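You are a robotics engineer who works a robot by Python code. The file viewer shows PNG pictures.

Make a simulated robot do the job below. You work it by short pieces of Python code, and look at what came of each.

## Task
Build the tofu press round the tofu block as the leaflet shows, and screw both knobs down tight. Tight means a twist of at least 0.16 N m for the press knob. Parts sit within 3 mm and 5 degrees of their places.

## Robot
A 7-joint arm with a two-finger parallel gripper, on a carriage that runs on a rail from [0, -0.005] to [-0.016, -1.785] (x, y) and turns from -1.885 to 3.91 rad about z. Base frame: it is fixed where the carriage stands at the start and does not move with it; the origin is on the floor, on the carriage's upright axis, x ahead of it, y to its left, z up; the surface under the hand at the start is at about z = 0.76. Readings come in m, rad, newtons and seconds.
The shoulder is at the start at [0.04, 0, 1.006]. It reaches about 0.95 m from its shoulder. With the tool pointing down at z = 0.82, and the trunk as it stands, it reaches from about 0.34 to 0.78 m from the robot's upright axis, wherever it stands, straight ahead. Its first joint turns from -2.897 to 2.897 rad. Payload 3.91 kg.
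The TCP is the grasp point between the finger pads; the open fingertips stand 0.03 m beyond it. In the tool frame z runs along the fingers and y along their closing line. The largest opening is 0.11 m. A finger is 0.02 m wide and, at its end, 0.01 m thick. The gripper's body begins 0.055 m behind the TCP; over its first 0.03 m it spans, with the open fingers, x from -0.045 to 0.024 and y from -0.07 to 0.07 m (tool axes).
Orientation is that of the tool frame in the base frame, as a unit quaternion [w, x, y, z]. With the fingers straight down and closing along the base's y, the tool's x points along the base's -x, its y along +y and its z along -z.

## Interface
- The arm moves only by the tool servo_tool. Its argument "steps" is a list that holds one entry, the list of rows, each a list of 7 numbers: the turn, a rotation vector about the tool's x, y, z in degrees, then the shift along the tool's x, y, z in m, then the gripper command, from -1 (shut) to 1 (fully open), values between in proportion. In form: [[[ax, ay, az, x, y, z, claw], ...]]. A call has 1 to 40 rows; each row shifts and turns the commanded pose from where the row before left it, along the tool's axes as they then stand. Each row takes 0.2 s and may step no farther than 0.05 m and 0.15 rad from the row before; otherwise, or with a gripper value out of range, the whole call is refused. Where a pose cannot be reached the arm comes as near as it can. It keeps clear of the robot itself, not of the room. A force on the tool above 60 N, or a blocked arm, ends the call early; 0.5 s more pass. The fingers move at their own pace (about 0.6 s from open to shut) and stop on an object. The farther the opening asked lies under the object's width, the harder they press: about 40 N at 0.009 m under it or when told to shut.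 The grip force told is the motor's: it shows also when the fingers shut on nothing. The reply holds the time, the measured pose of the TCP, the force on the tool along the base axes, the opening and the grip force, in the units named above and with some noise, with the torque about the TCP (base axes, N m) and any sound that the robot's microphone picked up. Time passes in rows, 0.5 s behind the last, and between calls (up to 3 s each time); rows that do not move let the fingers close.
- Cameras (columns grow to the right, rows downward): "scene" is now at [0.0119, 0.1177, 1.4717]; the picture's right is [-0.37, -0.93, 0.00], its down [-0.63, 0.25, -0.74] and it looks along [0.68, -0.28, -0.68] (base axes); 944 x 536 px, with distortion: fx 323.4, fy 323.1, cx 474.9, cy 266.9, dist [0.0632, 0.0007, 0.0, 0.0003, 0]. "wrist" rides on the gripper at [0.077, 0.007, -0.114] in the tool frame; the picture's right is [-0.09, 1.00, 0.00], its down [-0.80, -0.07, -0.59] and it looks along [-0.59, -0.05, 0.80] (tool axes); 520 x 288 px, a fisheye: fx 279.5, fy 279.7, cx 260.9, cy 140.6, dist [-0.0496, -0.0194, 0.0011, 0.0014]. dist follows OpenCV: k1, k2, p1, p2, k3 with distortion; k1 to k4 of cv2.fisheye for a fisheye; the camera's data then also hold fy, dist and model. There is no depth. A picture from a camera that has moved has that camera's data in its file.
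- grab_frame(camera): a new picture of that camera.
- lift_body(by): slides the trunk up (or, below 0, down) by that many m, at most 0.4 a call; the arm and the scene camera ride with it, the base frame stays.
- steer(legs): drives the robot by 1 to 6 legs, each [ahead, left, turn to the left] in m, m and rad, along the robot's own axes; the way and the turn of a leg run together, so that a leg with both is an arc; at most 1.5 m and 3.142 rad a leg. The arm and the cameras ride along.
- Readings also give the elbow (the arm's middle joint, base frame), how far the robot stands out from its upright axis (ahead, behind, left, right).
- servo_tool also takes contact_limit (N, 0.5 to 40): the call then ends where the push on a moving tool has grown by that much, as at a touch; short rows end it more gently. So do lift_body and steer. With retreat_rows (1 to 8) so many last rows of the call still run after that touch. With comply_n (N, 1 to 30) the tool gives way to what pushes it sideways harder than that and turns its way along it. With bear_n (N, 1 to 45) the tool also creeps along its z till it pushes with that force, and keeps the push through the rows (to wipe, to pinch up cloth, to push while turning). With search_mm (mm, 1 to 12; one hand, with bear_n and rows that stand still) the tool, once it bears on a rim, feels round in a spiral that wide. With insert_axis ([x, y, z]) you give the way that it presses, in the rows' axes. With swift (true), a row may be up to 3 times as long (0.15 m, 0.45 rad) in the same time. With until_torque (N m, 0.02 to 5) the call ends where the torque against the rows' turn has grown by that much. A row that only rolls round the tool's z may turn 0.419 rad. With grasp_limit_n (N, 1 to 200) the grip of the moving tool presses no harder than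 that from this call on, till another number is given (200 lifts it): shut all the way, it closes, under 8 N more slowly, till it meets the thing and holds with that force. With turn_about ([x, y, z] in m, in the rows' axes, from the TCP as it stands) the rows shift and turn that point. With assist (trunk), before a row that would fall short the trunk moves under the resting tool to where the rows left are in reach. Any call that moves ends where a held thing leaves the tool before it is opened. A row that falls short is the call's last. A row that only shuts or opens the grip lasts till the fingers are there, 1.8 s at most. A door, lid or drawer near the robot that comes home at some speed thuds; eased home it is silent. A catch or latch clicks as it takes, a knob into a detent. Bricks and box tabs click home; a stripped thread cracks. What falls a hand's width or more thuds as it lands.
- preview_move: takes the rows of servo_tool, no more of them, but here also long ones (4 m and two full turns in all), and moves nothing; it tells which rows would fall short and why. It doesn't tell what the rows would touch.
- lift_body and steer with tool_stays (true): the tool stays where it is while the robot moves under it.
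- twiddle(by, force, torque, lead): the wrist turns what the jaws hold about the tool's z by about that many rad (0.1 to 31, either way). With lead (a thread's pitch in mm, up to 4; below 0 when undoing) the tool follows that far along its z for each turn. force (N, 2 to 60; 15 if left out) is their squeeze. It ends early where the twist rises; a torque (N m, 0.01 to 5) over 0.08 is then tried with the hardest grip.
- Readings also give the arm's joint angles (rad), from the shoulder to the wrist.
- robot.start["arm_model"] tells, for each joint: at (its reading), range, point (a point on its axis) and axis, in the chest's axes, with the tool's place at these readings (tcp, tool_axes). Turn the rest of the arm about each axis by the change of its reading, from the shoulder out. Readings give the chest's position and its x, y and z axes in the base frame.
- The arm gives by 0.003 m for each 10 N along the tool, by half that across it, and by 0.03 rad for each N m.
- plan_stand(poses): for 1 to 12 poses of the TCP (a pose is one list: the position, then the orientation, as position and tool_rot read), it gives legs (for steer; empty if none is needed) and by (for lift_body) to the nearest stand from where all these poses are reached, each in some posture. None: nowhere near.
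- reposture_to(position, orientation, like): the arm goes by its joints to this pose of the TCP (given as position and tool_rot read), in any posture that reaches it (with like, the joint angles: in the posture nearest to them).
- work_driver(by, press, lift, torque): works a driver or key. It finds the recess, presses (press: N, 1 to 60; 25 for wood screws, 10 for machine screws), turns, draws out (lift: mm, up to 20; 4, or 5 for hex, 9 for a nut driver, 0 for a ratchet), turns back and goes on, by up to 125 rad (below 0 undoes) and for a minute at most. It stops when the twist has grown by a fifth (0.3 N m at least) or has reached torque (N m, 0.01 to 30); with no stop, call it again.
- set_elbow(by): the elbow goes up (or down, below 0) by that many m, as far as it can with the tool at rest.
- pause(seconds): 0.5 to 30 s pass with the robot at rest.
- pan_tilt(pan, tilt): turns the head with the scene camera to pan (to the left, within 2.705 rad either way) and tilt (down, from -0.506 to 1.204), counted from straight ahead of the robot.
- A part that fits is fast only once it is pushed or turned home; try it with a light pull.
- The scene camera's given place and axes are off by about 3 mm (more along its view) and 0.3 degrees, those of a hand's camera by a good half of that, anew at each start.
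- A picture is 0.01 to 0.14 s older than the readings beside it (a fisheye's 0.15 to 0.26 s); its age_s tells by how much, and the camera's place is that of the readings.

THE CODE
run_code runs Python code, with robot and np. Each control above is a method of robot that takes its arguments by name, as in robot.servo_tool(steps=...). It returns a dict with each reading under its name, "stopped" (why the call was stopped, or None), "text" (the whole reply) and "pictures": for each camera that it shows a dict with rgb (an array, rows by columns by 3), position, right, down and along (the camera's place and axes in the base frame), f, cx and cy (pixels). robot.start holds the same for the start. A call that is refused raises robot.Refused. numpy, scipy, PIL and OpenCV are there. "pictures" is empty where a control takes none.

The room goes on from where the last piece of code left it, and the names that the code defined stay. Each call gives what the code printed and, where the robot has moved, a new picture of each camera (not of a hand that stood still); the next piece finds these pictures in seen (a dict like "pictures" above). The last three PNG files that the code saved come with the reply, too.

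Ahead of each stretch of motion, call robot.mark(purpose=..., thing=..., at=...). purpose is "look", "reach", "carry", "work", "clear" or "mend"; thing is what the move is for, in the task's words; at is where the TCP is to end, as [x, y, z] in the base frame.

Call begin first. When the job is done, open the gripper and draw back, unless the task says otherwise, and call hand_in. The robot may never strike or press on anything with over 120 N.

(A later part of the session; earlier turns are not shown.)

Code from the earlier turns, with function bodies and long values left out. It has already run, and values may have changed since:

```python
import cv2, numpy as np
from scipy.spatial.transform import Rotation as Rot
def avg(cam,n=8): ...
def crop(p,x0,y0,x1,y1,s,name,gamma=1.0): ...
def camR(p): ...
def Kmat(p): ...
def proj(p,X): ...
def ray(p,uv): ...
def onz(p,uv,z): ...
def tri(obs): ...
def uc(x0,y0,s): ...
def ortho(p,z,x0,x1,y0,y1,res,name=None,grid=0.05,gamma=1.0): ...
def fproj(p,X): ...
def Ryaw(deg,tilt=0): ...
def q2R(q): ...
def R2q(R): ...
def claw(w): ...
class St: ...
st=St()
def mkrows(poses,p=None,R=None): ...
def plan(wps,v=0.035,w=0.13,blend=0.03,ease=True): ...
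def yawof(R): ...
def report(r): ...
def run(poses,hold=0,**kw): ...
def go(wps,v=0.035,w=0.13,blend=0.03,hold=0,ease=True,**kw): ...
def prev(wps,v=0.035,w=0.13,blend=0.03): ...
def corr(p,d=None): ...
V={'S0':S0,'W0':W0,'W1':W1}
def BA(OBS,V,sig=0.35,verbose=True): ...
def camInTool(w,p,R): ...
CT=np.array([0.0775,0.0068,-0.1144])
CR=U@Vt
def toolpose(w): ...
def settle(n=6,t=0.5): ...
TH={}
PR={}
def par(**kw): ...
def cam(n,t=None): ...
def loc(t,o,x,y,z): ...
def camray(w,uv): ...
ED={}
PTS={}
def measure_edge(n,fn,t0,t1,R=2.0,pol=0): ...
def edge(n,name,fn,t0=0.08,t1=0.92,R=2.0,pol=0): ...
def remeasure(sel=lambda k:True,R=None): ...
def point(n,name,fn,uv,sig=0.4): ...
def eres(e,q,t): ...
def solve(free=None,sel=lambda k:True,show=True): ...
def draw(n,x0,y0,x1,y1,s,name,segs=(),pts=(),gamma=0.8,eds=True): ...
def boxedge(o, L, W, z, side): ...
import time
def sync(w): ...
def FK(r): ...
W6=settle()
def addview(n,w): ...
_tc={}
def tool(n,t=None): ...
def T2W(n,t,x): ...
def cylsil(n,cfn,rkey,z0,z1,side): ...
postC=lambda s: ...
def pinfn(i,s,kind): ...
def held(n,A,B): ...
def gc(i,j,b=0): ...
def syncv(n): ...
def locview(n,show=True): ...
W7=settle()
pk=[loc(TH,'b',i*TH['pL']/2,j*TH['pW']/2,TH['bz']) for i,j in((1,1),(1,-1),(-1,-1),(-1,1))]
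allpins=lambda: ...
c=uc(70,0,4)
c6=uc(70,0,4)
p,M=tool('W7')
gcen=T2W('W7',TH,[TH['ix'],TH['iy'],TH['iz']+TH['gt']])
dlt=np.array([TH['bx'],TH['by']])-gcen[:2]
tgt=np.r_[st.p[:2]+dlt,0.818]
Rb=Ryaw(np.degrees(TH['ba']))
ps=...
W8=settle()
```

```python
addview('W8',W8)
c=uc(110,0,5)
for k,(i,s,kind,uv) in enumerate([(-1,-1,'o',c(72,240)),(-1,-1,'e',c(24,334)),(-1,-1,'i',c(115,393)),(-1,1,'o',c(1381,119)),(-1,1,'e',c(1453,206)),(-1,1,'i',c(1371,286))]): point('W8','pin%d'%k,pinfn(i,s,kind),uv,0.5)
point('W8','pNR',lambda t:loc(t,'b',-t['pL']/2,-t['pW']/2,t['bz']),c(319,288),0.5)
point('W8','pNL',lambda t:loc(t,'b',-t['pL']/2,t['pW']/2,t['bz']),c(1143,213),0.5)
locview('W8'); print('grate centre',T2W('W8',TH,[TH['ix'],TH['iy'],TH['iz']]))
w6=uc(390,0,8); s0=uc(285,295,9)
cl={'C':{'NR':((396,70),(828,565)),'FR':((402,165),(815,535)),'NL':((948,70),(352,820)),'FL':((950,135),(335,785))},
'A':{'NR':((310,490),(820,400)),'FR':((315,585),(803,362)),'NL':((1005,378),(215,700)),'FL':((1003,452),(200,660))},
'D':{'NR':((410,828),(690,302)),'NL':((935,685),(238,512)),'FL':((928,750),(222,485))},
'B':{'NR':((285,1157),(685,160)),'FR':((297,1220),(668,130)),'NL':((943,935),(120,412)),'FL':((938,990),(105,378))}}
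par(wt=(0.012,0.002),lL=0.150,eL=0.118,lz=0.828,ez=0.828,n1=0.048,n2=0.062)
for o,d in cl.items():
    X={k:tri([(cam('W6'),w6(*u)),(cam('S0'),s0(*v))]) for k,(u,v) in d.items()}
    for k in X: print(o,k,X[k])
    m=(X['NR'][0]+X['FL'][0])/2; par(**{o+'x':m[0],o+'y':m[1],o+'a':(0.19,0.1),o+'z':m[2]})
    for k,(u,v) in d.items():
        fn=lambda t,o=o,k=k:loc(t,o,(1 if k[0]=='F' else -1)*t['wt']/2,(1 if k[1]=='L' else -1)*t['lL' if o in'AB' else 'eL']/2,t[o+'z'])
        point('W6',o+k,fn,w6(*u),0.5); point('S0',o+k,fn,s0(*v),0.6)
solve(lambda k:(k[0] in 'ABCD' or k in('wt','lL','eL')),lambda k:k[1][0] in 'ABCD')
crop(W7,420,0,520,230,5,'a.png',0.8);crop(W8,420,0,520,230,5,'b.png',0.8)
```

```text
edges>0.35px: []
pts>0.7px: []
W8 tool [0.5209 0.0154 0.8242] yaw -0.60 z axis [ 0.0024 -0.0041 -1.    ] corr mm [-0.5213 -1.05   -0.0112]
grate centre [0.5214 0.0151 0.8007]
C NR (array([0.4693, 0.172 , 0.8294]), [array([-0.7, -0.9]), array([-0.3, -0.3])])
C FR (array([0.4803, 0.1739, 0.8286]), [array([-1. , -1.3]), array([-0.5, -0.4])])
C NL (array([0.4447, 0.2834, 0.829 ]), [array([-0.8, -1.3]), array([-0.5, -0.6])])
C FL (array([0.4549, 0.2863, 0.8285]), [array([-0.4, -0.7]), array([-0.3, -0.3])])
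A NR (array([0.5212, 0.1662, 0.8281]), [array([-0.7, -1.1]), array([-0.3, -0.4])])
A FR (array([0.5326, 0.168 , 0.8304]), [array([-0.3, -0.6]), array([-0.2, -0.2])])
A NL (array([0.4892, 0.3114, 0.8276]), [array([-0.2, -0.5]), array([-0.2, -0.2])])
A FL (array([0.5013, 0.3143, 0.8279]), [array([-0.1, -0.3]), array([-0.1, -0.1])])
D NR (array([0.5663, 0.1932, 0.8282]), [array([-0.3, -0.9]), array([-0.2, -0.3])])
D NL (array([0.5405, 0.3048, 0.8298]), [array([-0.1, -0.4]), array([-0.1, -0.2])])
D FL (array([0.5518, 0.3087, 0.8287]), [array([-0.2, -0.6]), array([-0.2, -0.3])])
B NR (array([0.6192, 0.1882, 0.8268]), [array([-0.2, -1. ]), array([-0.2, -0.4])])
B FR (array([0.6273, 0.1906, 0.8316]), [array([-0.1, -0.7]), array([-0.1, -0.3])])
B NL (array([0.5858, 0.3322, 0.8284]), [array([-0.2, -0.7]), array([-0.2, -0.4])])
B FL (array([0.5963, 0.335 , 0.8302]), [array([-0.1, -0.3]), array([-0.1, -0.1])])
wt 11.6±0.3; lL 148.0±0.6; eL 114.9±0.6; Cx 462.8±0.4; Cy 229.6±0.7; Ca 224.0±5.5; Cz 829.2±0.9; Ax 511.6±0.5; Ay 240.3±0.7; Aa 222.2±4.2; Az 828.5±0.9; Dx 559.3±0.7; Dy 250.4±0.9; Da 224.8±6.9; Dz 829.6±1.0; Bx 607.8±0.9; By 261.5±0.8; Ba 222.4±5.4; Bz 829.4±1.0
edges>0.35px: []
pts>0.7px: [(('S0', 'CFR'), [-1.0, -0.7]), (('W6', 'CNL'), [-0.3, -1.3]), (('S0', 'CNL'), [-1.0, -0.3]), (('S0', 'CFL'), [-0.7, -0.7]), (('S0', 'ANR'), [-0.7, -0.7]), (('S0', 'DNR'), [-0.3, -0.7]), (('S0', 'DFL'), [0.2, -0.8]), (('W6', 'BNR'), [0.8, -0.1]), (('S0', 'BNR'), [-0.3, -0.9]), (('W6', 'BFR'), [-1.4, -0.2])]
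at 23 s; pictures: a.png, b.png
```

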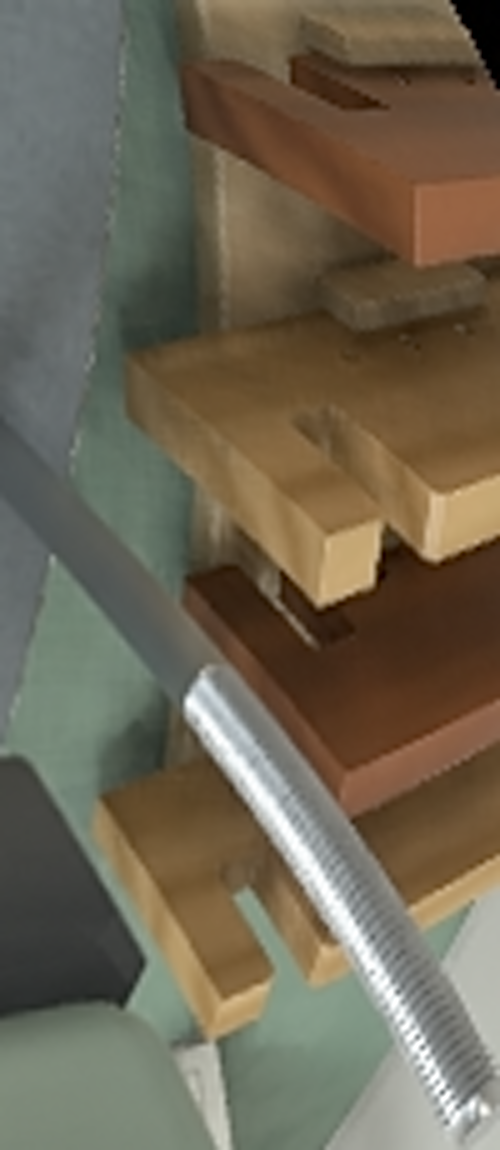

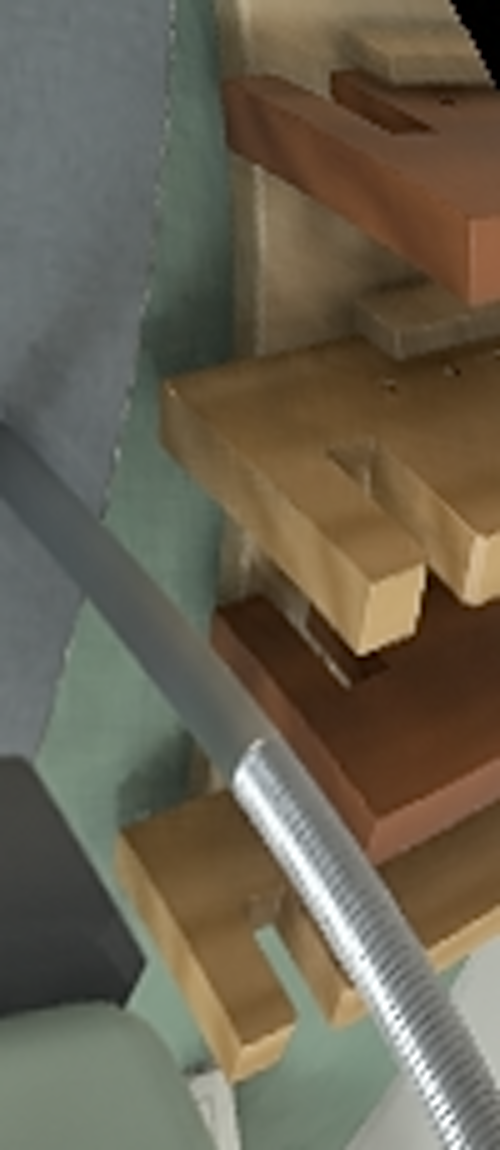

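```python
syncv('W8')
robot.mark(purpose='clear',thing='drain grate',at=[0.521,0.015,0.90])
r=run([(st.p.copy(),st.R,claw(0.101))])
robot.mark(purpose='reach',thing='long wall',at=[0.6078,0.2615,0.839])
Rw=Ryaw(12.75-90); go_=claw(0.034)
wp=[([0.521,0.0154,0.86],Rb,claw(0.101)),([0.521,0.018,0.955],Ryaw(-2),claw(0.06)),([0.54,0.07,0.985],Ryaw(-28),go_),([0.60,0.24,0.975],Ryaw(-72),go_),([0.6078,0.2615,0.93],Rw,go_),([0.6078,0.2615,0.878],Rw,go_)]
prev(wp)
r=go(wp,v=0.035)
W9=settle(); addview('W9',W9); S9=avg('scene',4)
def wallsegs(o,t=None):
    t=TH if t is None else t; L=t['lL' if o in 'AB' else 'eL']/2; h=t['wt']/2; z=t[o+'z']; s=[]
    for x in(-h,h): s.append((loc(t,o,x,-L,z),loc(t,o,x,L,z)))
    for y in ([-L,L]+([-t['n1'],t['n1'],-t['n2'],t['n2']] if o in 'AB' else [])): s.append((loc(t,o,-h,y,z),loc(t,o,h,y,z)))
    return s
draw('W9',110,0,410,170,5,'a.png',segs=sum([wallsegs(o) for o in 'ABCD'],[]))
crop(S9,370,270,540,390,7,'b.png',0.8)
```

```text
t 23.5 pos [0.5193, 0.0152, 0.8247] err mm [-1.6 -0.2  0.5] rot err deg [ 0.12 -0.09 -0.09] F [0.4, -0.3, -0.3] T [0.05, -0.02, 0.01] w 0.1006 gf 0.1 stopped None
    ['mean force: [-0.3, -0.31, 0.66]', 'joint angles: [0.04, 0.586, 0.094, 1.946, -0.096, 0.609, 0.127]', "joints allow a turn about the tool's z of: [3.84, -4.014]", 'chest position: [0.0003, -0.0001, 1.0066]', 'stops so far: 1, the hardest at 106 N']
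every row is in reach
t 27.5 pos [0.607, 0.2626, 0.8782] err mm [-0.8  1.1  0.2] rot err deg [ 0.5  -0.11 -0.09] F [0.5, 0.8, 0.2] T [-0.02, 0.0, 0.02] w 0.0345 gf 0.1 stopped None
    ['joint angles: [-0.482, 0.803, -0.082, 1.33, 0.077, 1.007, 1.733]', "joints allow a turn about the tool's z of: [1.745, -5.411]", 'chest position: [0.0003, -0.0001, 1.0066]', 'stops so far: 1, the hardest at 106 N']
settled [0.6081 0.2605 0.8798] yaw -77.33 err mm [ 0.3 -1.   1.8] rot err [ 0.38 -0.11 -0.08] F [-0.33, -0.52, 0.02] w 0.0345 gf 0.0
at 28 s; pictures: scene, wrist, a.png, b.png
```

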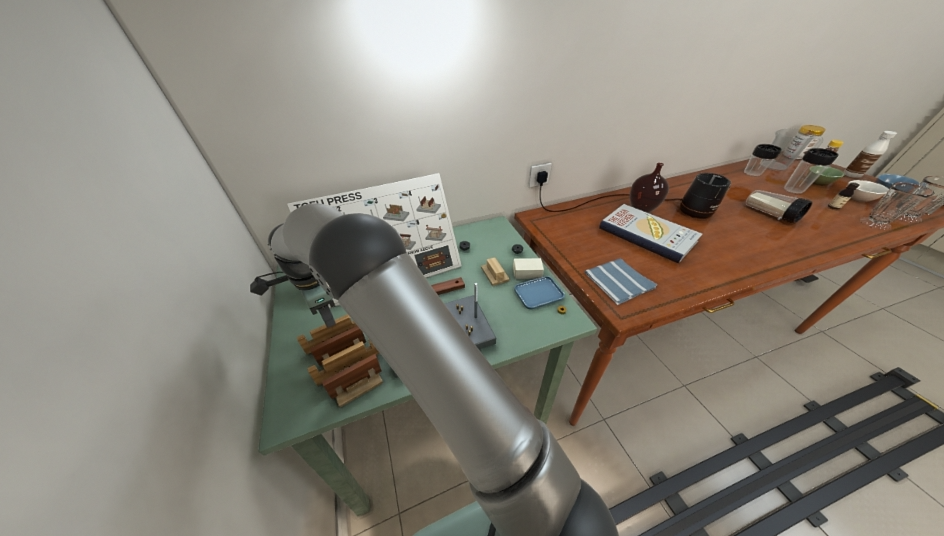

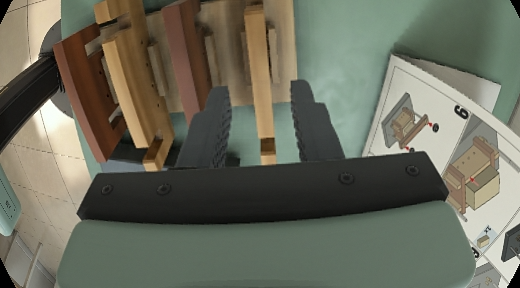

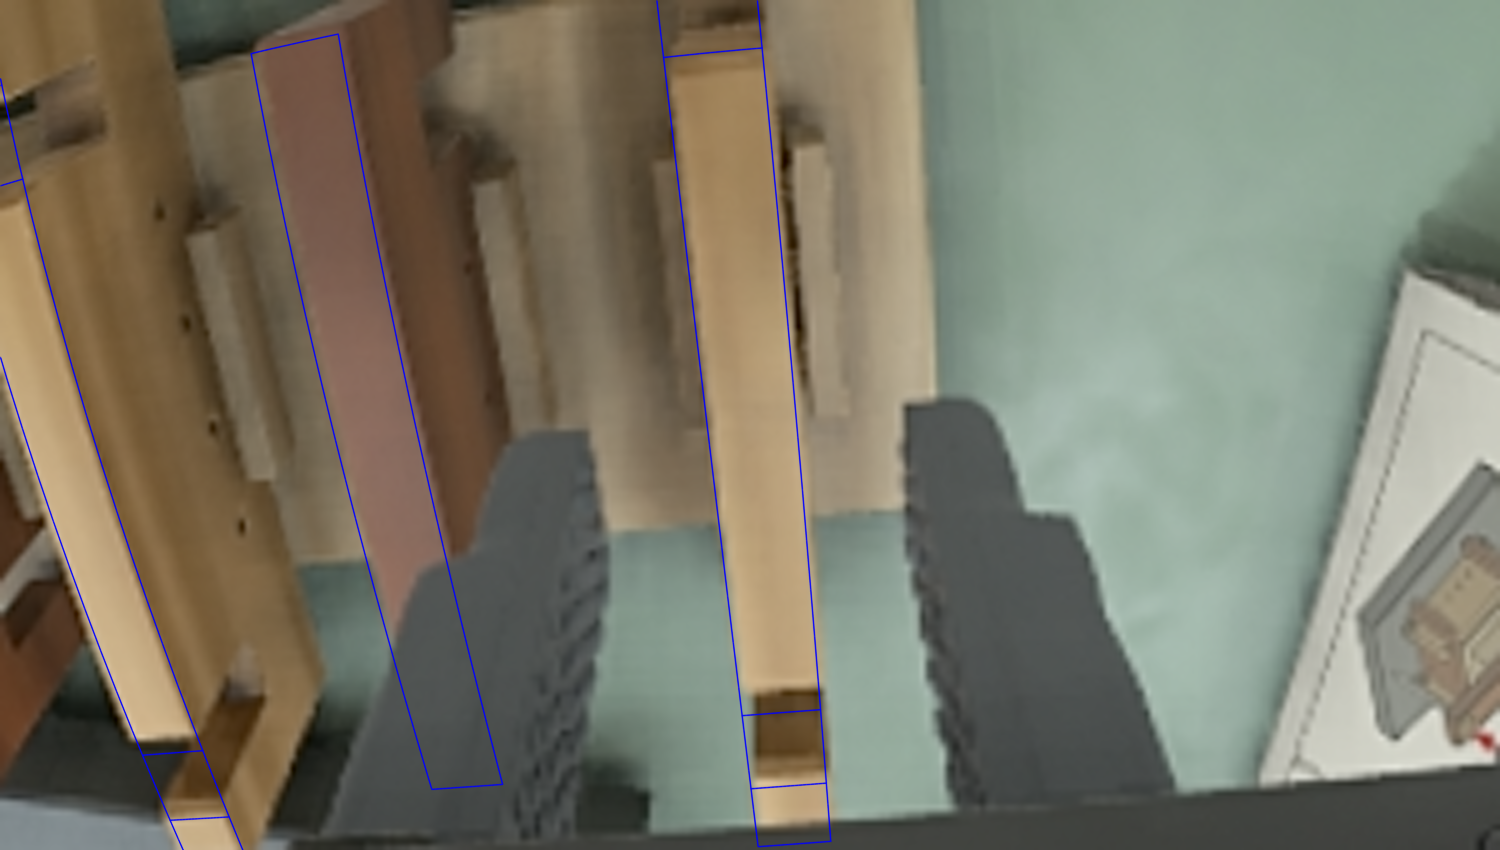

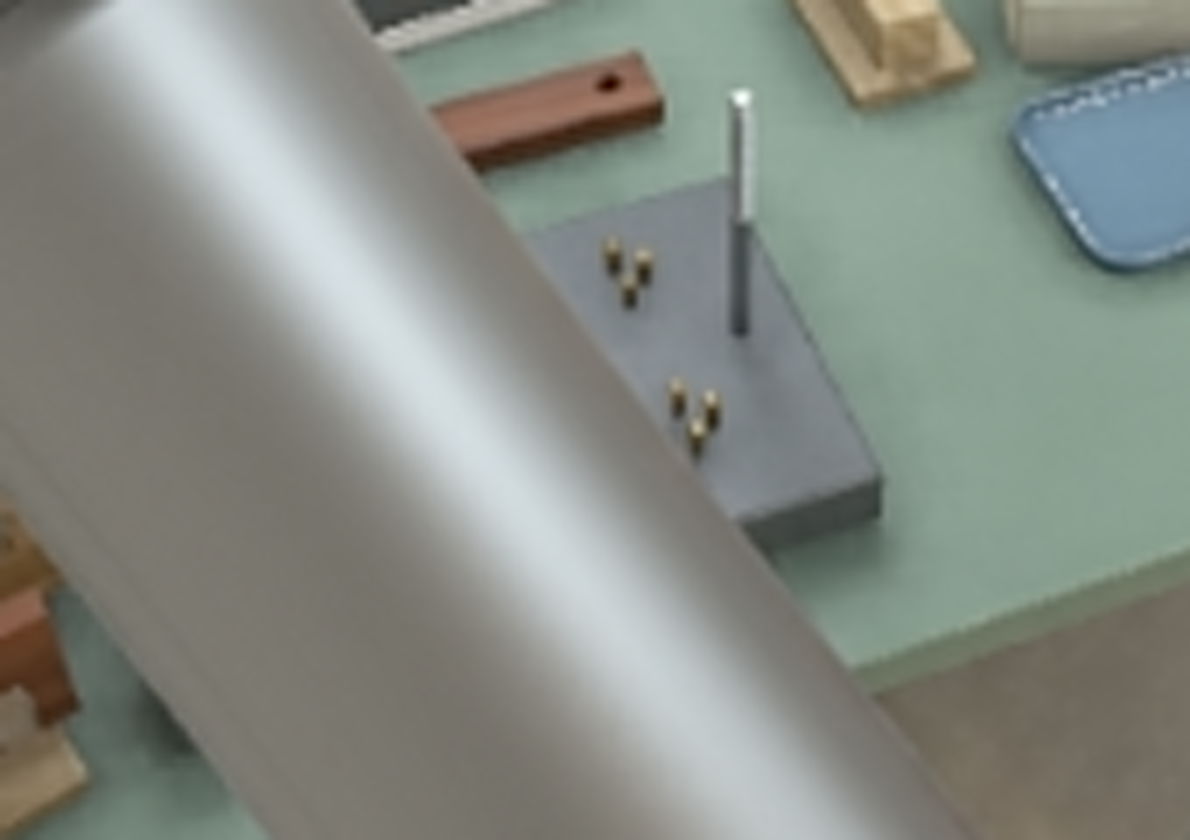

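```python
TH['n1']=0.0452;TH['n2']=0.060
def wl(o,x0,y0,x1,y1,dz=0):
    def f(t):
        g=lambda v:(v if not isinstance(v,tuple) else v[0]*t[v[1]])
        return loc(t,o,g(x0),g(y0),t[o+'z']-dz),loc(t,o,g(x1),g(y1),t[o+'z']-dz)
    return f
hN,hF=(-.5,'wt'),(.5,'wt')
def longedges(n,o,R=2.5,near=True):
    edge(n,o+'sN',wl(o,hN,(-1,'n1'),hN,(1,'n1')),0.03,0.97,R); edge(n,o+'sF',wl(o,hF,(-1,'n1'),hF,(1,'n1')),0.03,0.97,R)
    edge(n,o+'n1R',wl(o,hN,(-1,'n1'),hF,(-1,'n1')),0.25,0.75,R); edge(n,o+'n2R',wl(o,hN,(-1,'n2'),hF,(-1,'n2')),0.25,0.75,R)
    if near: edge(n,o+'n1L',wl(o,hN,(1,'n1'),hF,(1,'n1')),0.25,0.75,R)
longedges('W9','B'); longedges('W9','A',near=False)
edge('W9','DsN',wl('D',hN,(-.1,'eL'),hN,(.5,'eL')),0.03,0.97,2.5);edge('W9','DsF',wl('D',hF,(-.1,'eL'),hF,(.5,'eL')),0.03,0.97,2.5)
edge('W9','DL',wl('D',hN,(.5,'eL'),hF,(.5,'eL')),0.25,0.75,2.5)
for o,l in (('A',[(-1,'n2',(403,478)),(-1,'n1',(487,458)),(1,'n1',(912,392)),(1,'n2',(955,383))]),('B',[(-1,'n2',(370,1132)),(-1,'n1',(443,1106)),(1,'n1',(850,965)),(1,'n2',(897,950))])):
    for s,k,uv in l: point('W6',o+k+str(s),lambda t,o=o,s=s,k=k:loc(t,o,-t['wt']/2,s*t[k],t[o+'z']),w6(*uv),0.6)
fr=lambda k:(k[0] in 'ABCD' or k in('wt','lL','eL','n1','n2') or k.startswith('W9_'))
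solve(fr,lambda k:k[1][0] in 'ABCD',False); remeasure(lambda k:k[0]=='W9',1.5); solve(fr,lambda k:k[1][0] in 'ABCD')
draw('W9',110,0,410,170,5,'a.png'); print(tool('W9'))
```

```text
wt 11.7±0.1; lL 148.0±0.6; eL 115.4±0.6; n1 44.8±0.2; n2 60.8±0.3; Cx 462.8±0.4; Cy 229.8±0.7; Ca 224.1±5.5; Cz 829.1±0.9; Ax 511.5±0.2; Ay 240.0±0.4; Aa 222.2±2.9; Az 829.0±0.4; Dx 559.6±0.3; Dy 251.4±0.4; Da 222.0±4.4; Dz 828.7±0.5; Bx 608.3±0.3; By 261.7±0.4; Ba 222.5±3.0; Bz 828.8±0.5
edges>0.35px: []
pts>0.7px: [(('W6', 'CNR'), [-0.8, -0.3]), (('S0', 'CFR'), [-1.0, -0.7]), (('W6', 'CNL'), [-0.2, -1.3]), (('S0', 'CNL'), [-1.2, -0.1]), (('S0', 'CFL'), [-0.9, -0.6]), (('S0', 'ANR'), [-0.6, -0.8]), (('S0', 'ANL'), [-0.1, -0.8]), (('S0', 'DNL'), [-0.8, 0.1]), (('S0', 'BNR'), [-0.4, -0.9]), (('W6', 'BFR'), [-1.6, -0.1]), (('W6', 'BFL'), [-0.8, 0.0]), (('W6', 'An2-1'), [-0.9, -0.4]), (('W6', 'An1-1'), [0.8, -0.1]), (('W6', 'An21'), [1.2, 0.1]), (('W6', 'Bn1-1'), [1.1, -0.0])]
(array([0.6082, 0.2599, 0.8793]), array([[-0.2196,  0.9756,  0.002 ],
       [ 0.9756,  0.2196,  0.0067],
       [ 0.0061,  0.0035, -1.    ]]))
at 28 s; pictures: a.png
```

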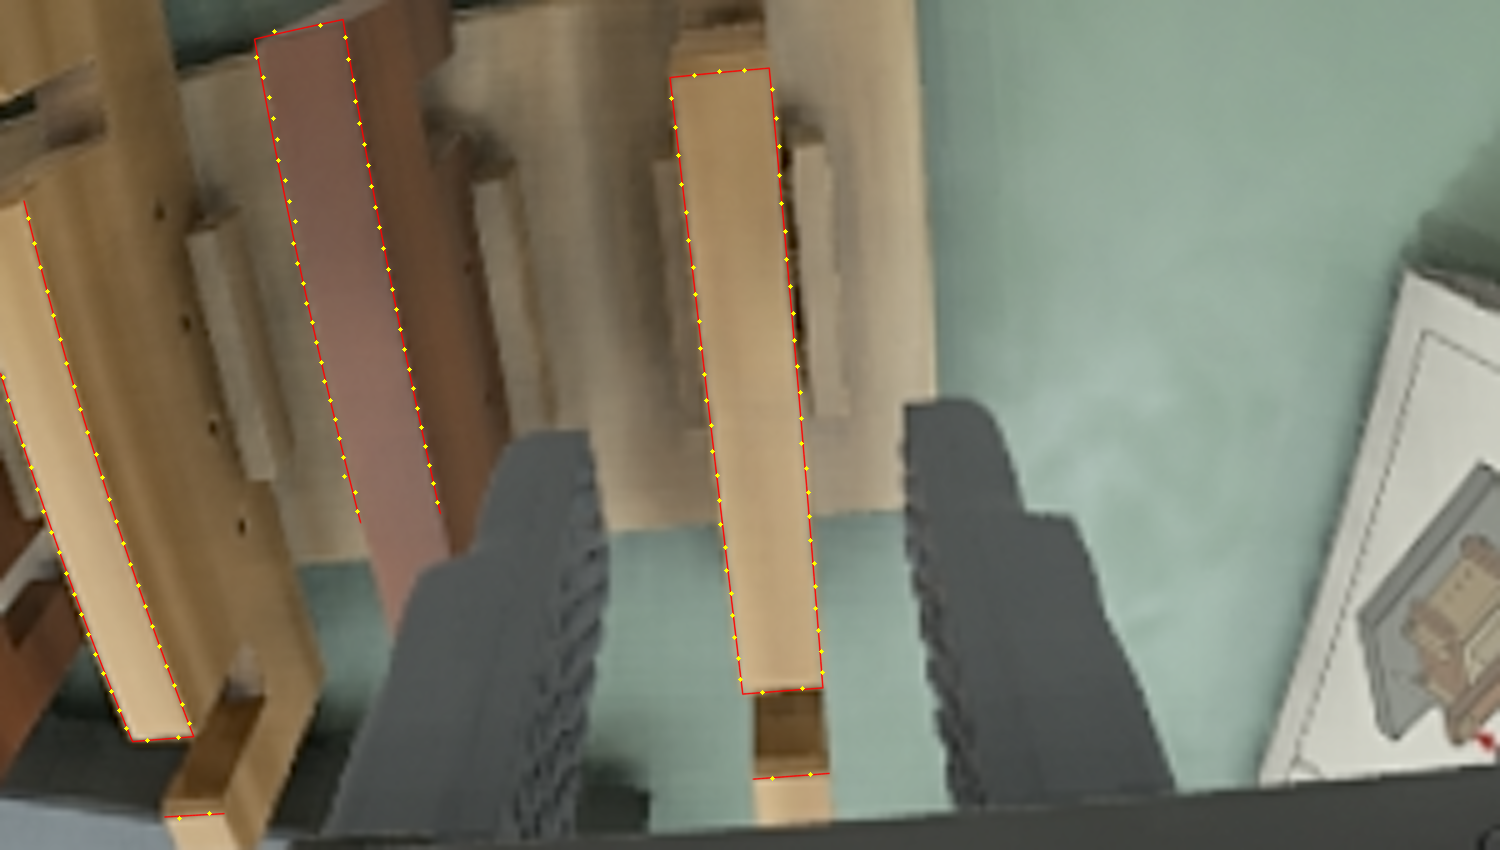

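```python
syncv('W9')
Rw=Ryaw(np.degrees(TH['Ba'])-90); pg=np.array([TH['Bx'],TH['By'],0.839])
r=go([(pg+[0,0,0.022],Rw,st.g),(pg,Rw,claw(0.028))],v=0.012,contact_limit=6)
if not r['stopped']:
    r=run([(pg,Rw,-1.0)])
    W10=settle(); addview('W10',W10)
    draw('W10',110,0,410,170,5,'a.png',segs=sum([wallsegs(o) for o in 'ABCD'],[]))
```

```text
t 30.1 pos [0.6068, 0.2627, 0.8387] err mm [-1.5  1.  -0.3] rot err deg [-0.02  0.16  0.  ] F [-0.5, -0.2, -0.3] T [-0.03, -0.02, -0.02] w 0.0275 gf 0.2 stopped None
    ['joint angles: [-0.485, 0.864, -0.084, 1.34, 0.08, 0.944, 1.733]', "joints allow a turn about the tool's z of: [1.745, -5.411]", 'chest position: [0.0003, -0.0001, 1.0066]', 'stops so far: 1, the hardest at 106 N']
t 30.6 pos [0.6069, 0.2627, 0.8387] err mm [-1.4  1.  -0.3] rot err deg [0. 0. 0.] F [-0.4, 0.4, 0.4] T [-0.05, -0.03, 0.02] w 0.0109 gf 40.0 stopped None
    ['mean force: [0.03, 0.12, 0.07]', 'joint angles: [-0.485, 0.864, -0.084, 1.339, 0.08, 0.944, 1.733]', "joints allow a turn about the tool's z of: [1.745, -5.411]", 'chest position: [0.0003, -0.0001, 1.0066]', 'stops so far: 1, the hardest at 106 N']
settled [0.6077 0.2627 0.8392] yaw -77.33 err mm [-0.6  1.   0.2] rot err [ 0.03  0.12 -0.08] F [0.12, 0.0, 0.53] w 0.0108 gf 40.7
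at 31 s; pictures: scene, wrist, a.png
```

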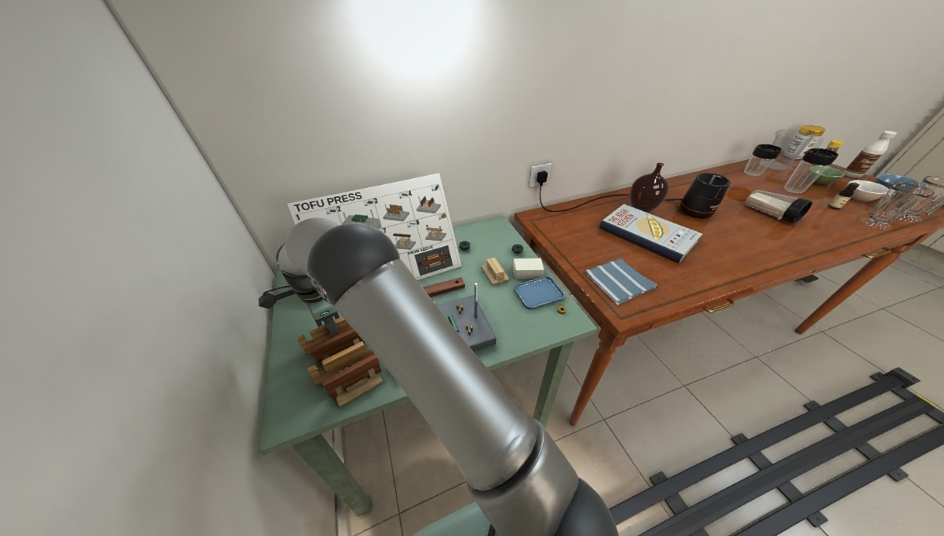

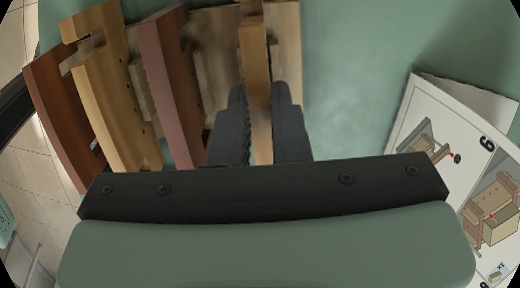

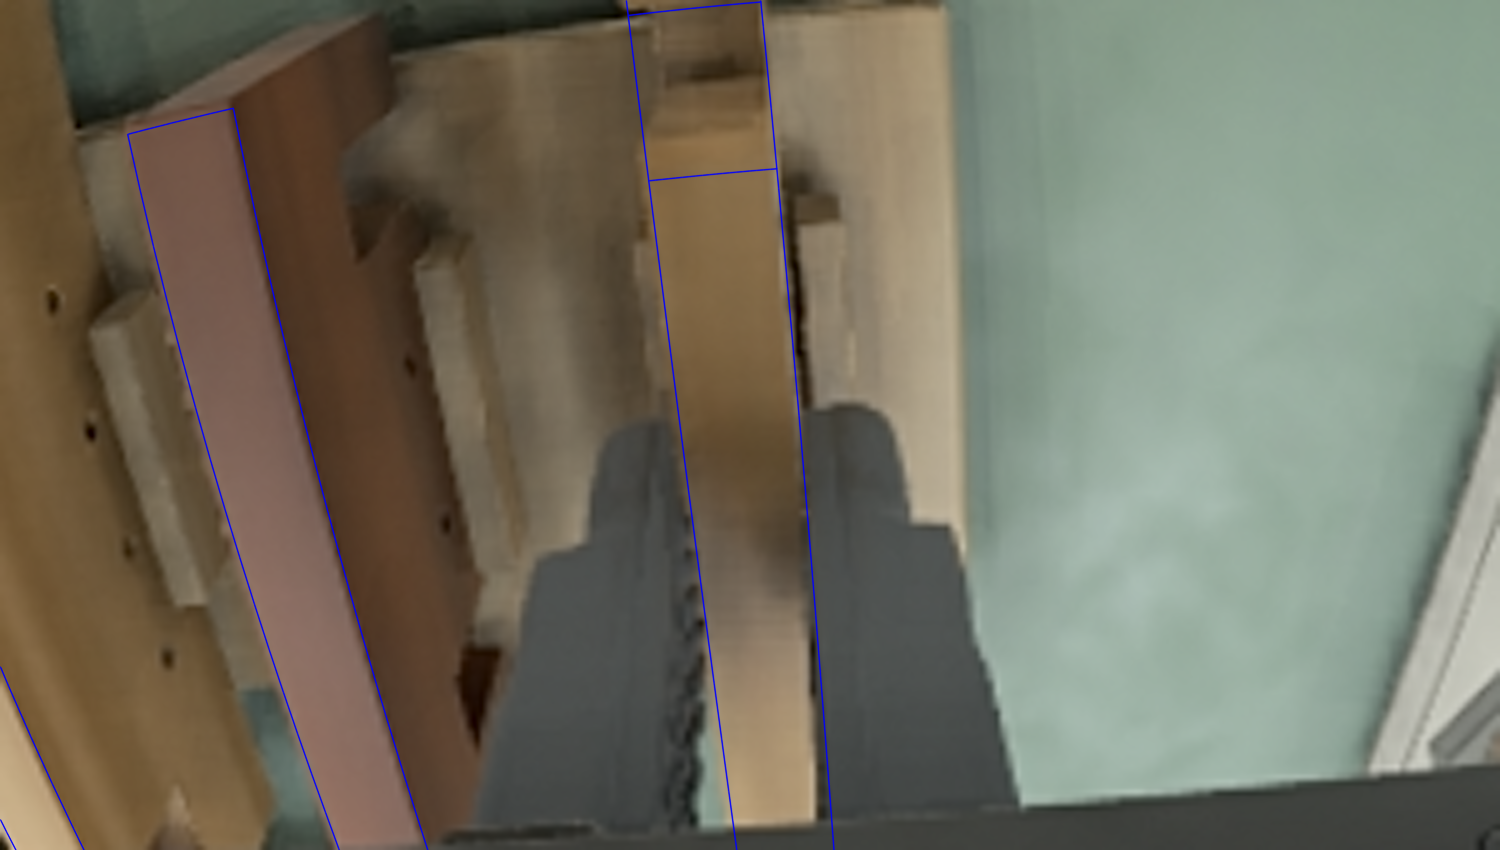

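```python
def zon(q,uv,xy):
    d=ray(q,uv)[0]; o=q['position']; s=(np.array(xy[:2])-o[:2])@d[:2]/(d[:2]@d[:2]); return o+s*d
print('bottom A',zon(cam('W6'),w6(103,335),loc(TH,'A',-.006,-TH['lL']/2,0)),'B',zon(cam('W6'),w6(135,935),loc(TH,'B',-.006,-TH['lL']/2,0)),'D',zon(cam('W6'),w6(220,630),loc(TH,'D',-.006,-TH['eL']/2,0)))
w7=uc(420,0,5); print('A',zon(cam('W7'),w7(126,357),loc(TH,'A',-.006,-TH['lL']/2,0)),'C',zon(cam('W7'),w7(180,62),loc(TH,'C',-.006,-TH['eL']/2,0)),'notch floor',zon(cam('W7'),w7(293,418),loc(TH,'A',-.006,-0.0595,0)))
edge('W10','DsN',wl('D',hN,(-.1,'eL'),hN,(.5,'eL')),0.03,0.97,2.5);edge('W10','DsF',wl('D',hF,(-.1,'eL'),hF,(.5,'eL')),0.03,0.97,2.5)
edge('W10','DL',wl('D',hN,(.5,'eL'),hF,(.5,'eL')),0.25,0.75,2.)
edge('W10','AsN',wl('A',hN,(-.3,'n1'),hN,(1,'n1')),0.03,0.97,2.5);edge('W10','AsF',wl('A',hF,(-.3,'n1'),hF,(1,'n1')),0.03,0.97,2.5)
edge('W10','An1L',wl('A',hN,(1,'n1'),hF,(1,'n1')),0.25,0.75,2);edge('W10','An2L',wl('A',hN,(1,'n2'),hF,(1,'n2')),0.25,0.75,2.5)
locview('W10'); p,M=tool('W10'); offB=M.T@(np.array([TH['Bx'],TH['By'],TH['Bz']])-p); print('in hand',offB)
draw('W10',30,0,330,170,5,'a.png')
syncv('W10')
slotF=loc(TH,'b',TH['pinx'],0,0); Rp=Ryaw(np.degrees(TH['ba'])-90)
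tp=slotF-Rp.apply([offB[0],0,0]); tp[2]=0.884; print(tp)
robot.mark(purpose='carry',thing='long wall',at=[tp[0],tp[1],0.856])
g=-1.
r=go([(st.p+[0,0,0.03],Rw,g)],v=0.012,ease=False,contact_limit=10) if False else None
wp=[(st.p+[0,0,0.10],Rw,g),([0.595,0.21,0.995],Ryaw(-80),g),([0.562,0.04,0.99],Rp,g),([tp[0],tp[1],0.95],Rp,g),(tp,Rp,g)]
ps=[(st.p+[0,0,0.006],Rw,g),(st.p+[0,0,0.02],Rw,g)]; p0=st.p.copy(); st.p=ps[-1][0]; ps+=plan(wp,v=0.035); st.p=p0
r=run(ps)
W11=settle(); addview('W11',W11)
draw('W11',70,0,460,170,4,'b.png',pts=allpins()+[loc(TH,'b',0,s*TH['postD'],TH['bz']) for s in(-1,1)])
S11=avg('scene',6); crop(S11,370,250,540,390,7,'c.png',0.8)
```

```text
bottom A [0.5221 0.1665 0.7722] B [0.619  0.188  0.7722] D [0.5667 0.1936 0.7714]
A [0.522  0.1665 0.7707] C [0.4695 0.1722 0.7705] notch floor [0.5173 0.1813 0.802 ]

edges>0.35px: [(('W10', 'An1L'), -1.01), (('W10', 'An2L'), 0.5)]
pts>0.7px: []
W10 tool [0.6082 0.2622 0.8388] yaw -77.32 z axis [-0.0018  0.0005 -1.    ] corr mm [ 0.4914 -0.4362 -0.3978]
in hand [-0.0005 -0.      0.01  ]
[0.5579 0.0151 0.884 ]
t 34.8 pos [0.5574, 0.0179, 0.8839] err mm [-0.5  2.8 -0.1] rot err deg [-0.32  0.    0.16] F [-1.1, 0.5, -1.2] T [0.02, 0.0, 0.0] w 0.0108 gf 40.0 stopped None
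    ['joint angles: [-0.168, 0.559, -0.173, 1.778, 0.119, 0.815, 1.52]', "joints allow a turn about the tool's z of: [2.269, -5.411]", 'chest position: [0.0002, -0.0001, 1.0069]', 'stops so far: 1, the hardest at 106 N']
settled [0.5595 0.0172 0.8855] yaw -90.58 err mm [1.6 2.1 1.5] rot err [-0.33  0.08  0.07] F [-0.13, 0.05, -0.4] w 0.0108 gf 40.3
at 35 s; pictures: scene, wrist, a.png, b.png, c.png
```

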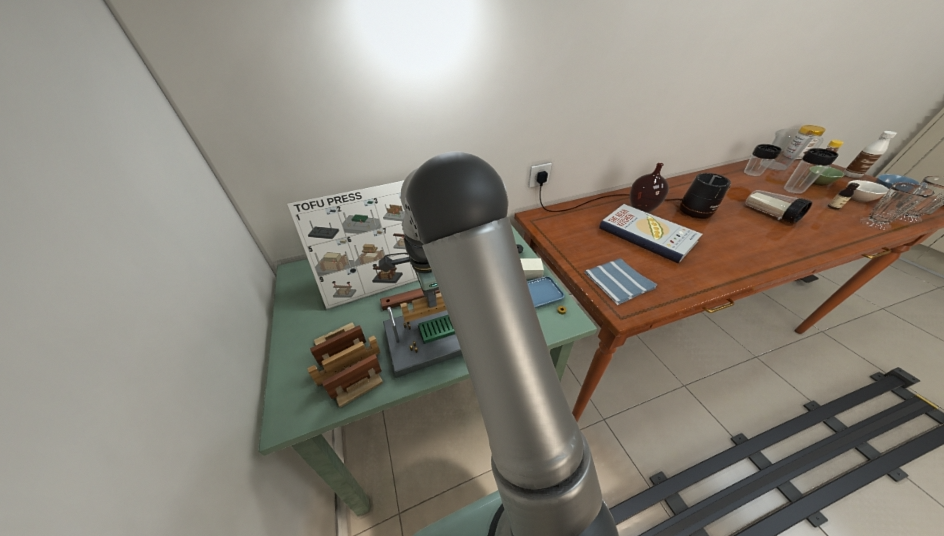

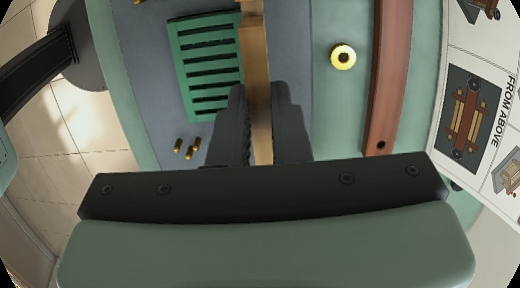

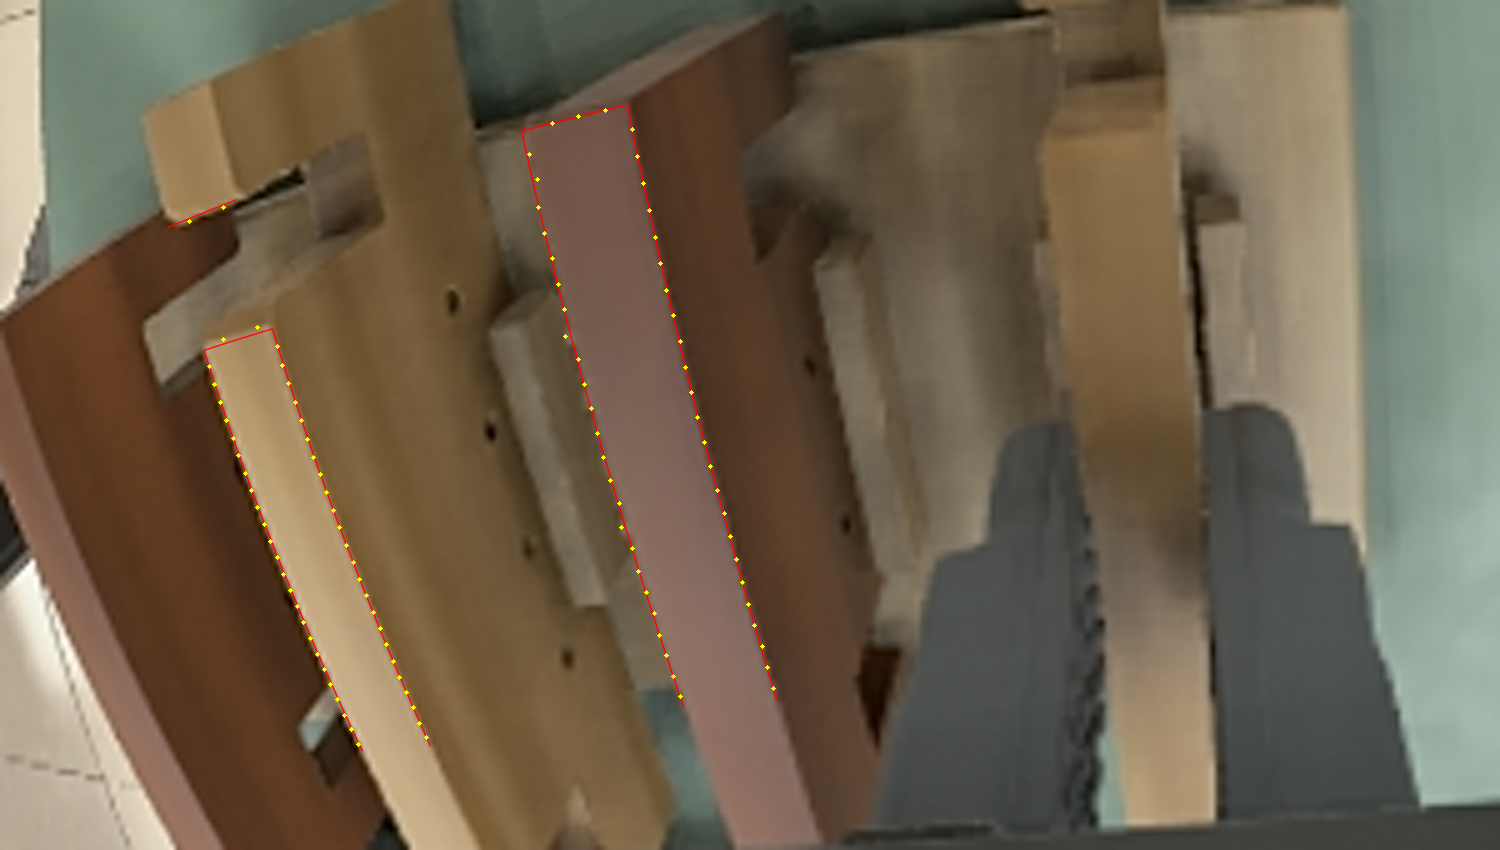

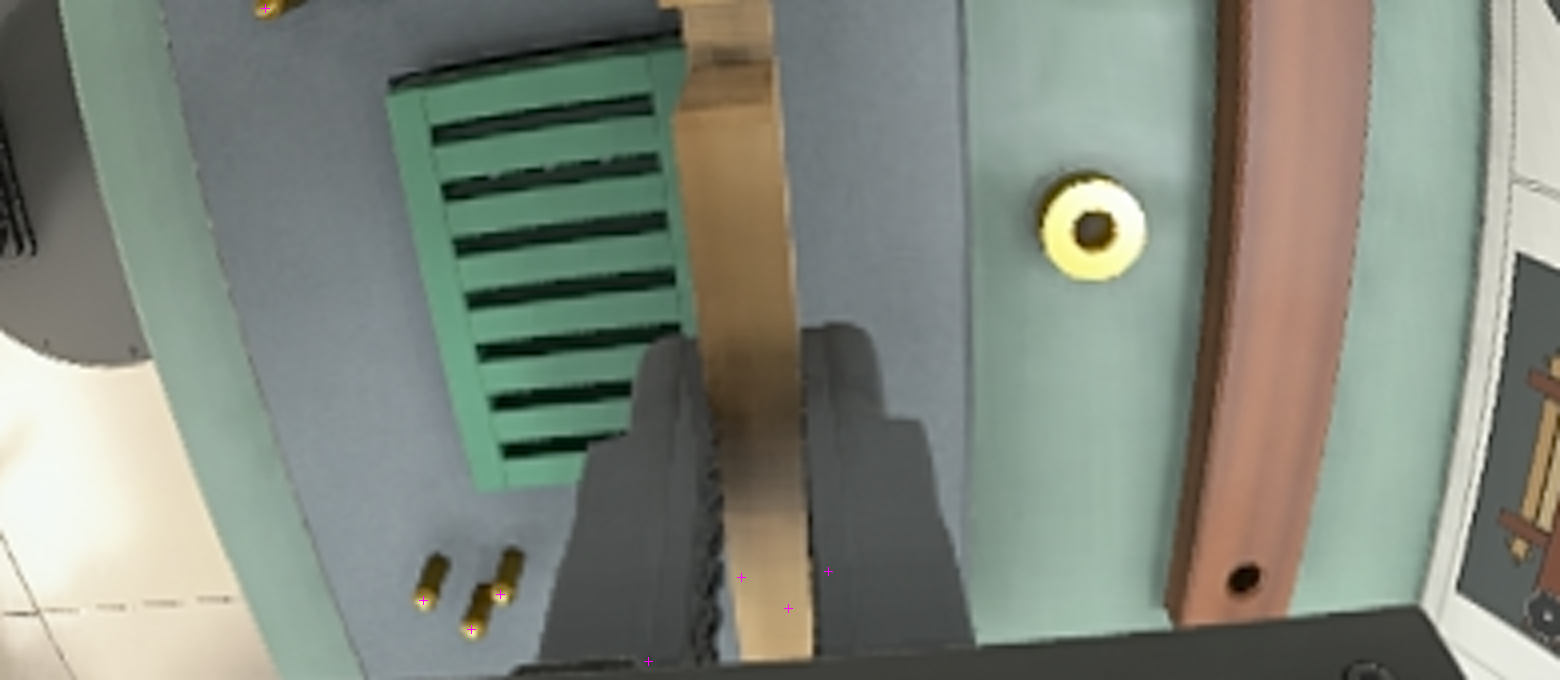

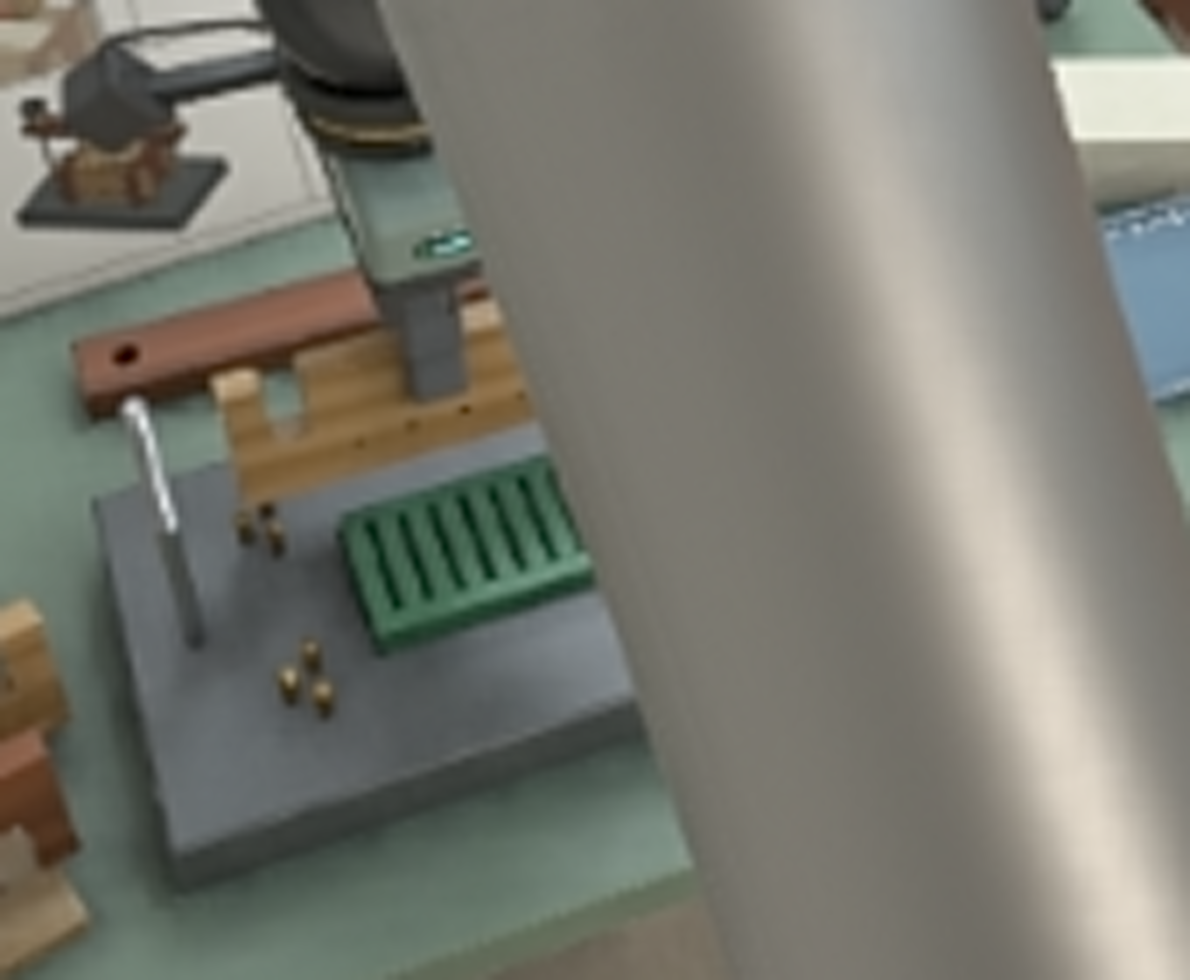

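```python
c=uc(70,0,4)
for k,(i,s,kind,uv) in enumerate([(-1,-1,'o',c(425,601)),(-1,-1,'e',c(473,629)),(-1,-1,'i',c(502,594))]): point('W11','pin%d'%k,pinfn(i,s,kind),uv,0.4)
edge('W11','baseN',boxedge('b','bL','bW','bz','N'),0.2,0.75); edge('W11','baseF',boxedge('b','bL','bW','bz','F'),0.22,0.72)
point('W11','pNL',lambda t:loc(t,'b',-t['pL']/2,t['pW']/2,t['bz']),c(390,79),0.6)
point('W11','wash2',lambda t:np.array([t['wbx'],t['wby'],t['wbz']]),c(1094,230),0.4)
point('W11','hr',lambda t:np.array([t['hrx'],t['hry'],t['hrz']]),c(1244,578),0.4)
par(hx=0.5213,hy=0.0151,ha=(np.pi/2-0.011,0.03),hz=0.8007)
edge('W11','hL',boxedge('h','gL','gW','hz','L'));edge('W11','hN',boxedge('h','gL','gW','hz','N'),0.7,0.95);edge('W11','hF',boxedge('h','gL','gW','hz','F'),0.2,0.92,1.2)
for nm,A,B in (('top+',(1,-1),(1,1)),('top-',(-1,-1),(-1,1)),('y+',(-1,1),(1,1)),('y-',(-1,-1),(1,-1))): pass
for s_ in 'FNLR': edge('W8','h'+s_,boxedge('h','gL','gW','hz',s_),R=2)
t0=time.time(); solve(); print(time.time()-t0)
p,M=tool('W11'); print(p,M[:,2],yawof(Rot.from_matrix(M)),V['W11']['tp'],st.last['position'],FK(st.last)[0])
p10,M10=tool('W10'); offB=M10.T@(np.array([TH['Bx'],TH['By'],TH['Bz']])-p10); print(offB)
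def wall_in_hand(n,off,L,H=0.0575):
    s=[]
    for y in (-0.006,0.006):
        s+=[(T2W(n,TH,[off[0]-L/2,y,off[2]+z]),T2W(n,TH,[off[0]+L/2,y,off[2]+z])) for z in (0,H)]
        s+=[(T2W(n,TH,[off[0]+x,y,off[2]]),T2W(n,TH,[off[0]+x,y,off[2]+H])) for x in(-L/2,L/2)]
    return s
addview('S11',S11)
draw('S11',385,285,465,365,13,'a.png',segs=wall_in_hand('W11',offB,0.1485),pts=allpins())
draw('W11',70,0,460,170,4,'b.png',segs=[(T2W('W11',TH,[offB[0]+x,-.006,offB[2]+z]),T2W('W11',TH,[offB[0]+x,.006,offB[2]+z])) for x,z in((0.0448,0),(0.0608,0),(0.0462,0.0285))])
```

```text
cw0 0.2±0.3; cs0 -0.6±1.8; cw1 1.3±0.4; cs1 -2.9±1.8; cw2 1.5±0.5; cs2 -6.5±1.3; cw3 1.0±1.2; cs3 -0.5±2.0; cw4 -1.5±1.1; cs4 -0.3±2.0; cw5 -2.6±1.1; cs5 1.7±1.6; tz 764.1±0.8; bx 521.1±0.3; by 15.3±0.3; ba -10.5±1.3; bL 157.6±0.4; bW 257.8±0.5; bz 790.6±0.7; pL 61.2±0.3; pW 93.2±0.3; pd 5.0±20.0; postD 104.6±0.3; postz 918.9±0.7; pinx 36.8±0.1; pinw 9.5±0.1; piny 68.7±0.2; pine 78.3±0.2; pinz 805.7±0.7; gx 489.8±0.4; gy -167.9±0.4; ga 56.5±3.8; gL 88.6±0.2; gW 57.4±0.2; gz 774.5±0.8; wax 473.5±1.0; way -334.3±0.8; waz 768.7±2.4; wbx 632.7±0.6; wby 6.3±0.5; wbz 767.6±1.0; klx 837.6±3.3; kly -176.7±0.9; klz 784.4±2.9; krx 756.4±2.7; kry -339.2±1.0; krz 780.5±3.1; hlx 680.3±1.6; hly 117.2±1.2; hlz 779.1±1.9; hrx 679.6±0.7; hry -90.5±0.6; hrz 776.6±1.0; fw 9.8±0.2; fz 30.1±0.4; hx 521.4±0.3; hy 15.4±0.3; ha 1559.8±3.5; postr 3.9±0.1; postr2 4.0±1.0; ix -0.6±0.3; iy -0.2±0.2; ia 0.9±3.2; iz 23.9±0.6; gt 13.1±0.5; wt 11.7±0.1; lL 148.3±0.6; eL 115.4±0.6; lz 828.0±20.0; ez 828.0±20.0; n1 44.9±0.2; n2 60.4±0.2; Cx 462.7±0.6; Cy 230.0±0.8; Ca 222.9±5.8; Cz 829.3±1.1; Ax 511.4±0.4; Ay 240.5±0.4; Aa 222.8±2.9; Az 829.1±0.7; Dx 559.5±0.4; Dy 251.8±0.5; Da 222.6±3.3; Dz 828.9±0.8; Bx 608.2±0.5; By 262.0±0.5; Ba 222.3±3.2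; Bz 829.0±0.8; hz 800.6±0.7
edges>0.35px: [(('S0', 'baseF'), 0.39), (('S0', 'baseN'), 0.54), (('S0', 'baseL'), 0.53), (('S0', 'baseR'), -0.61), (('W1', 'baseF'), 0.54), (('W2', 'baseR'), 0.54), (('W2', 'basebR'), -0.45), (('W2', 'gR'), -0.61), (('S0', 'gbN'), -0.44), (('W2', 'gbR'), 0.38), (('W9', 'Bn1R'), -0.38), (('W9', 'An2R'), 0.49), (('W10', 'An1L'), -0.45), (('W11', 'baseF'), -1.09)]
pts>0.7px: [(('W0', 'postRb'), [-1.0, -0.5]), (('W0', 'postLb'), [-1.3, -0.5]), (('W0', 'pocket FL'), [-0.8, 0.4]), (('W0', 'pocket FR'), [-1.3, 0.4]), (('W1', 'fing1'), [1.1, 1.3]), (('W1', 'fing3'), [-1.0, 0.0]), (('W6', 'CNL'), [-0.1, -1.1]), (('S0', 'CNL'), [-0.7, 0.1]), (('W6', 'BFR'), [-1.8, -0.0]), (('W6', 'BFL'), [-0.8, 0.1]), (('W6', 'An1-1'), [0.9, -0.1]), (('W6', 'An21'), [1.1, 0.2]), (('W6', 'Bn1-1'), [1.1, 0.0])]
20.90877676010132
[0.5593 0.0173 0.8855] [-0.0013 -0.0056 -1.    ] -90.58502159153058 [0.5595 0.0172 0.8855] [0.5574, 0.0179, 0.8842] [0.5586 0.0172 0.8847]
[-0.0006 -0.0001  0.0101]
at 35 s; pictures: a.png, b.png
```

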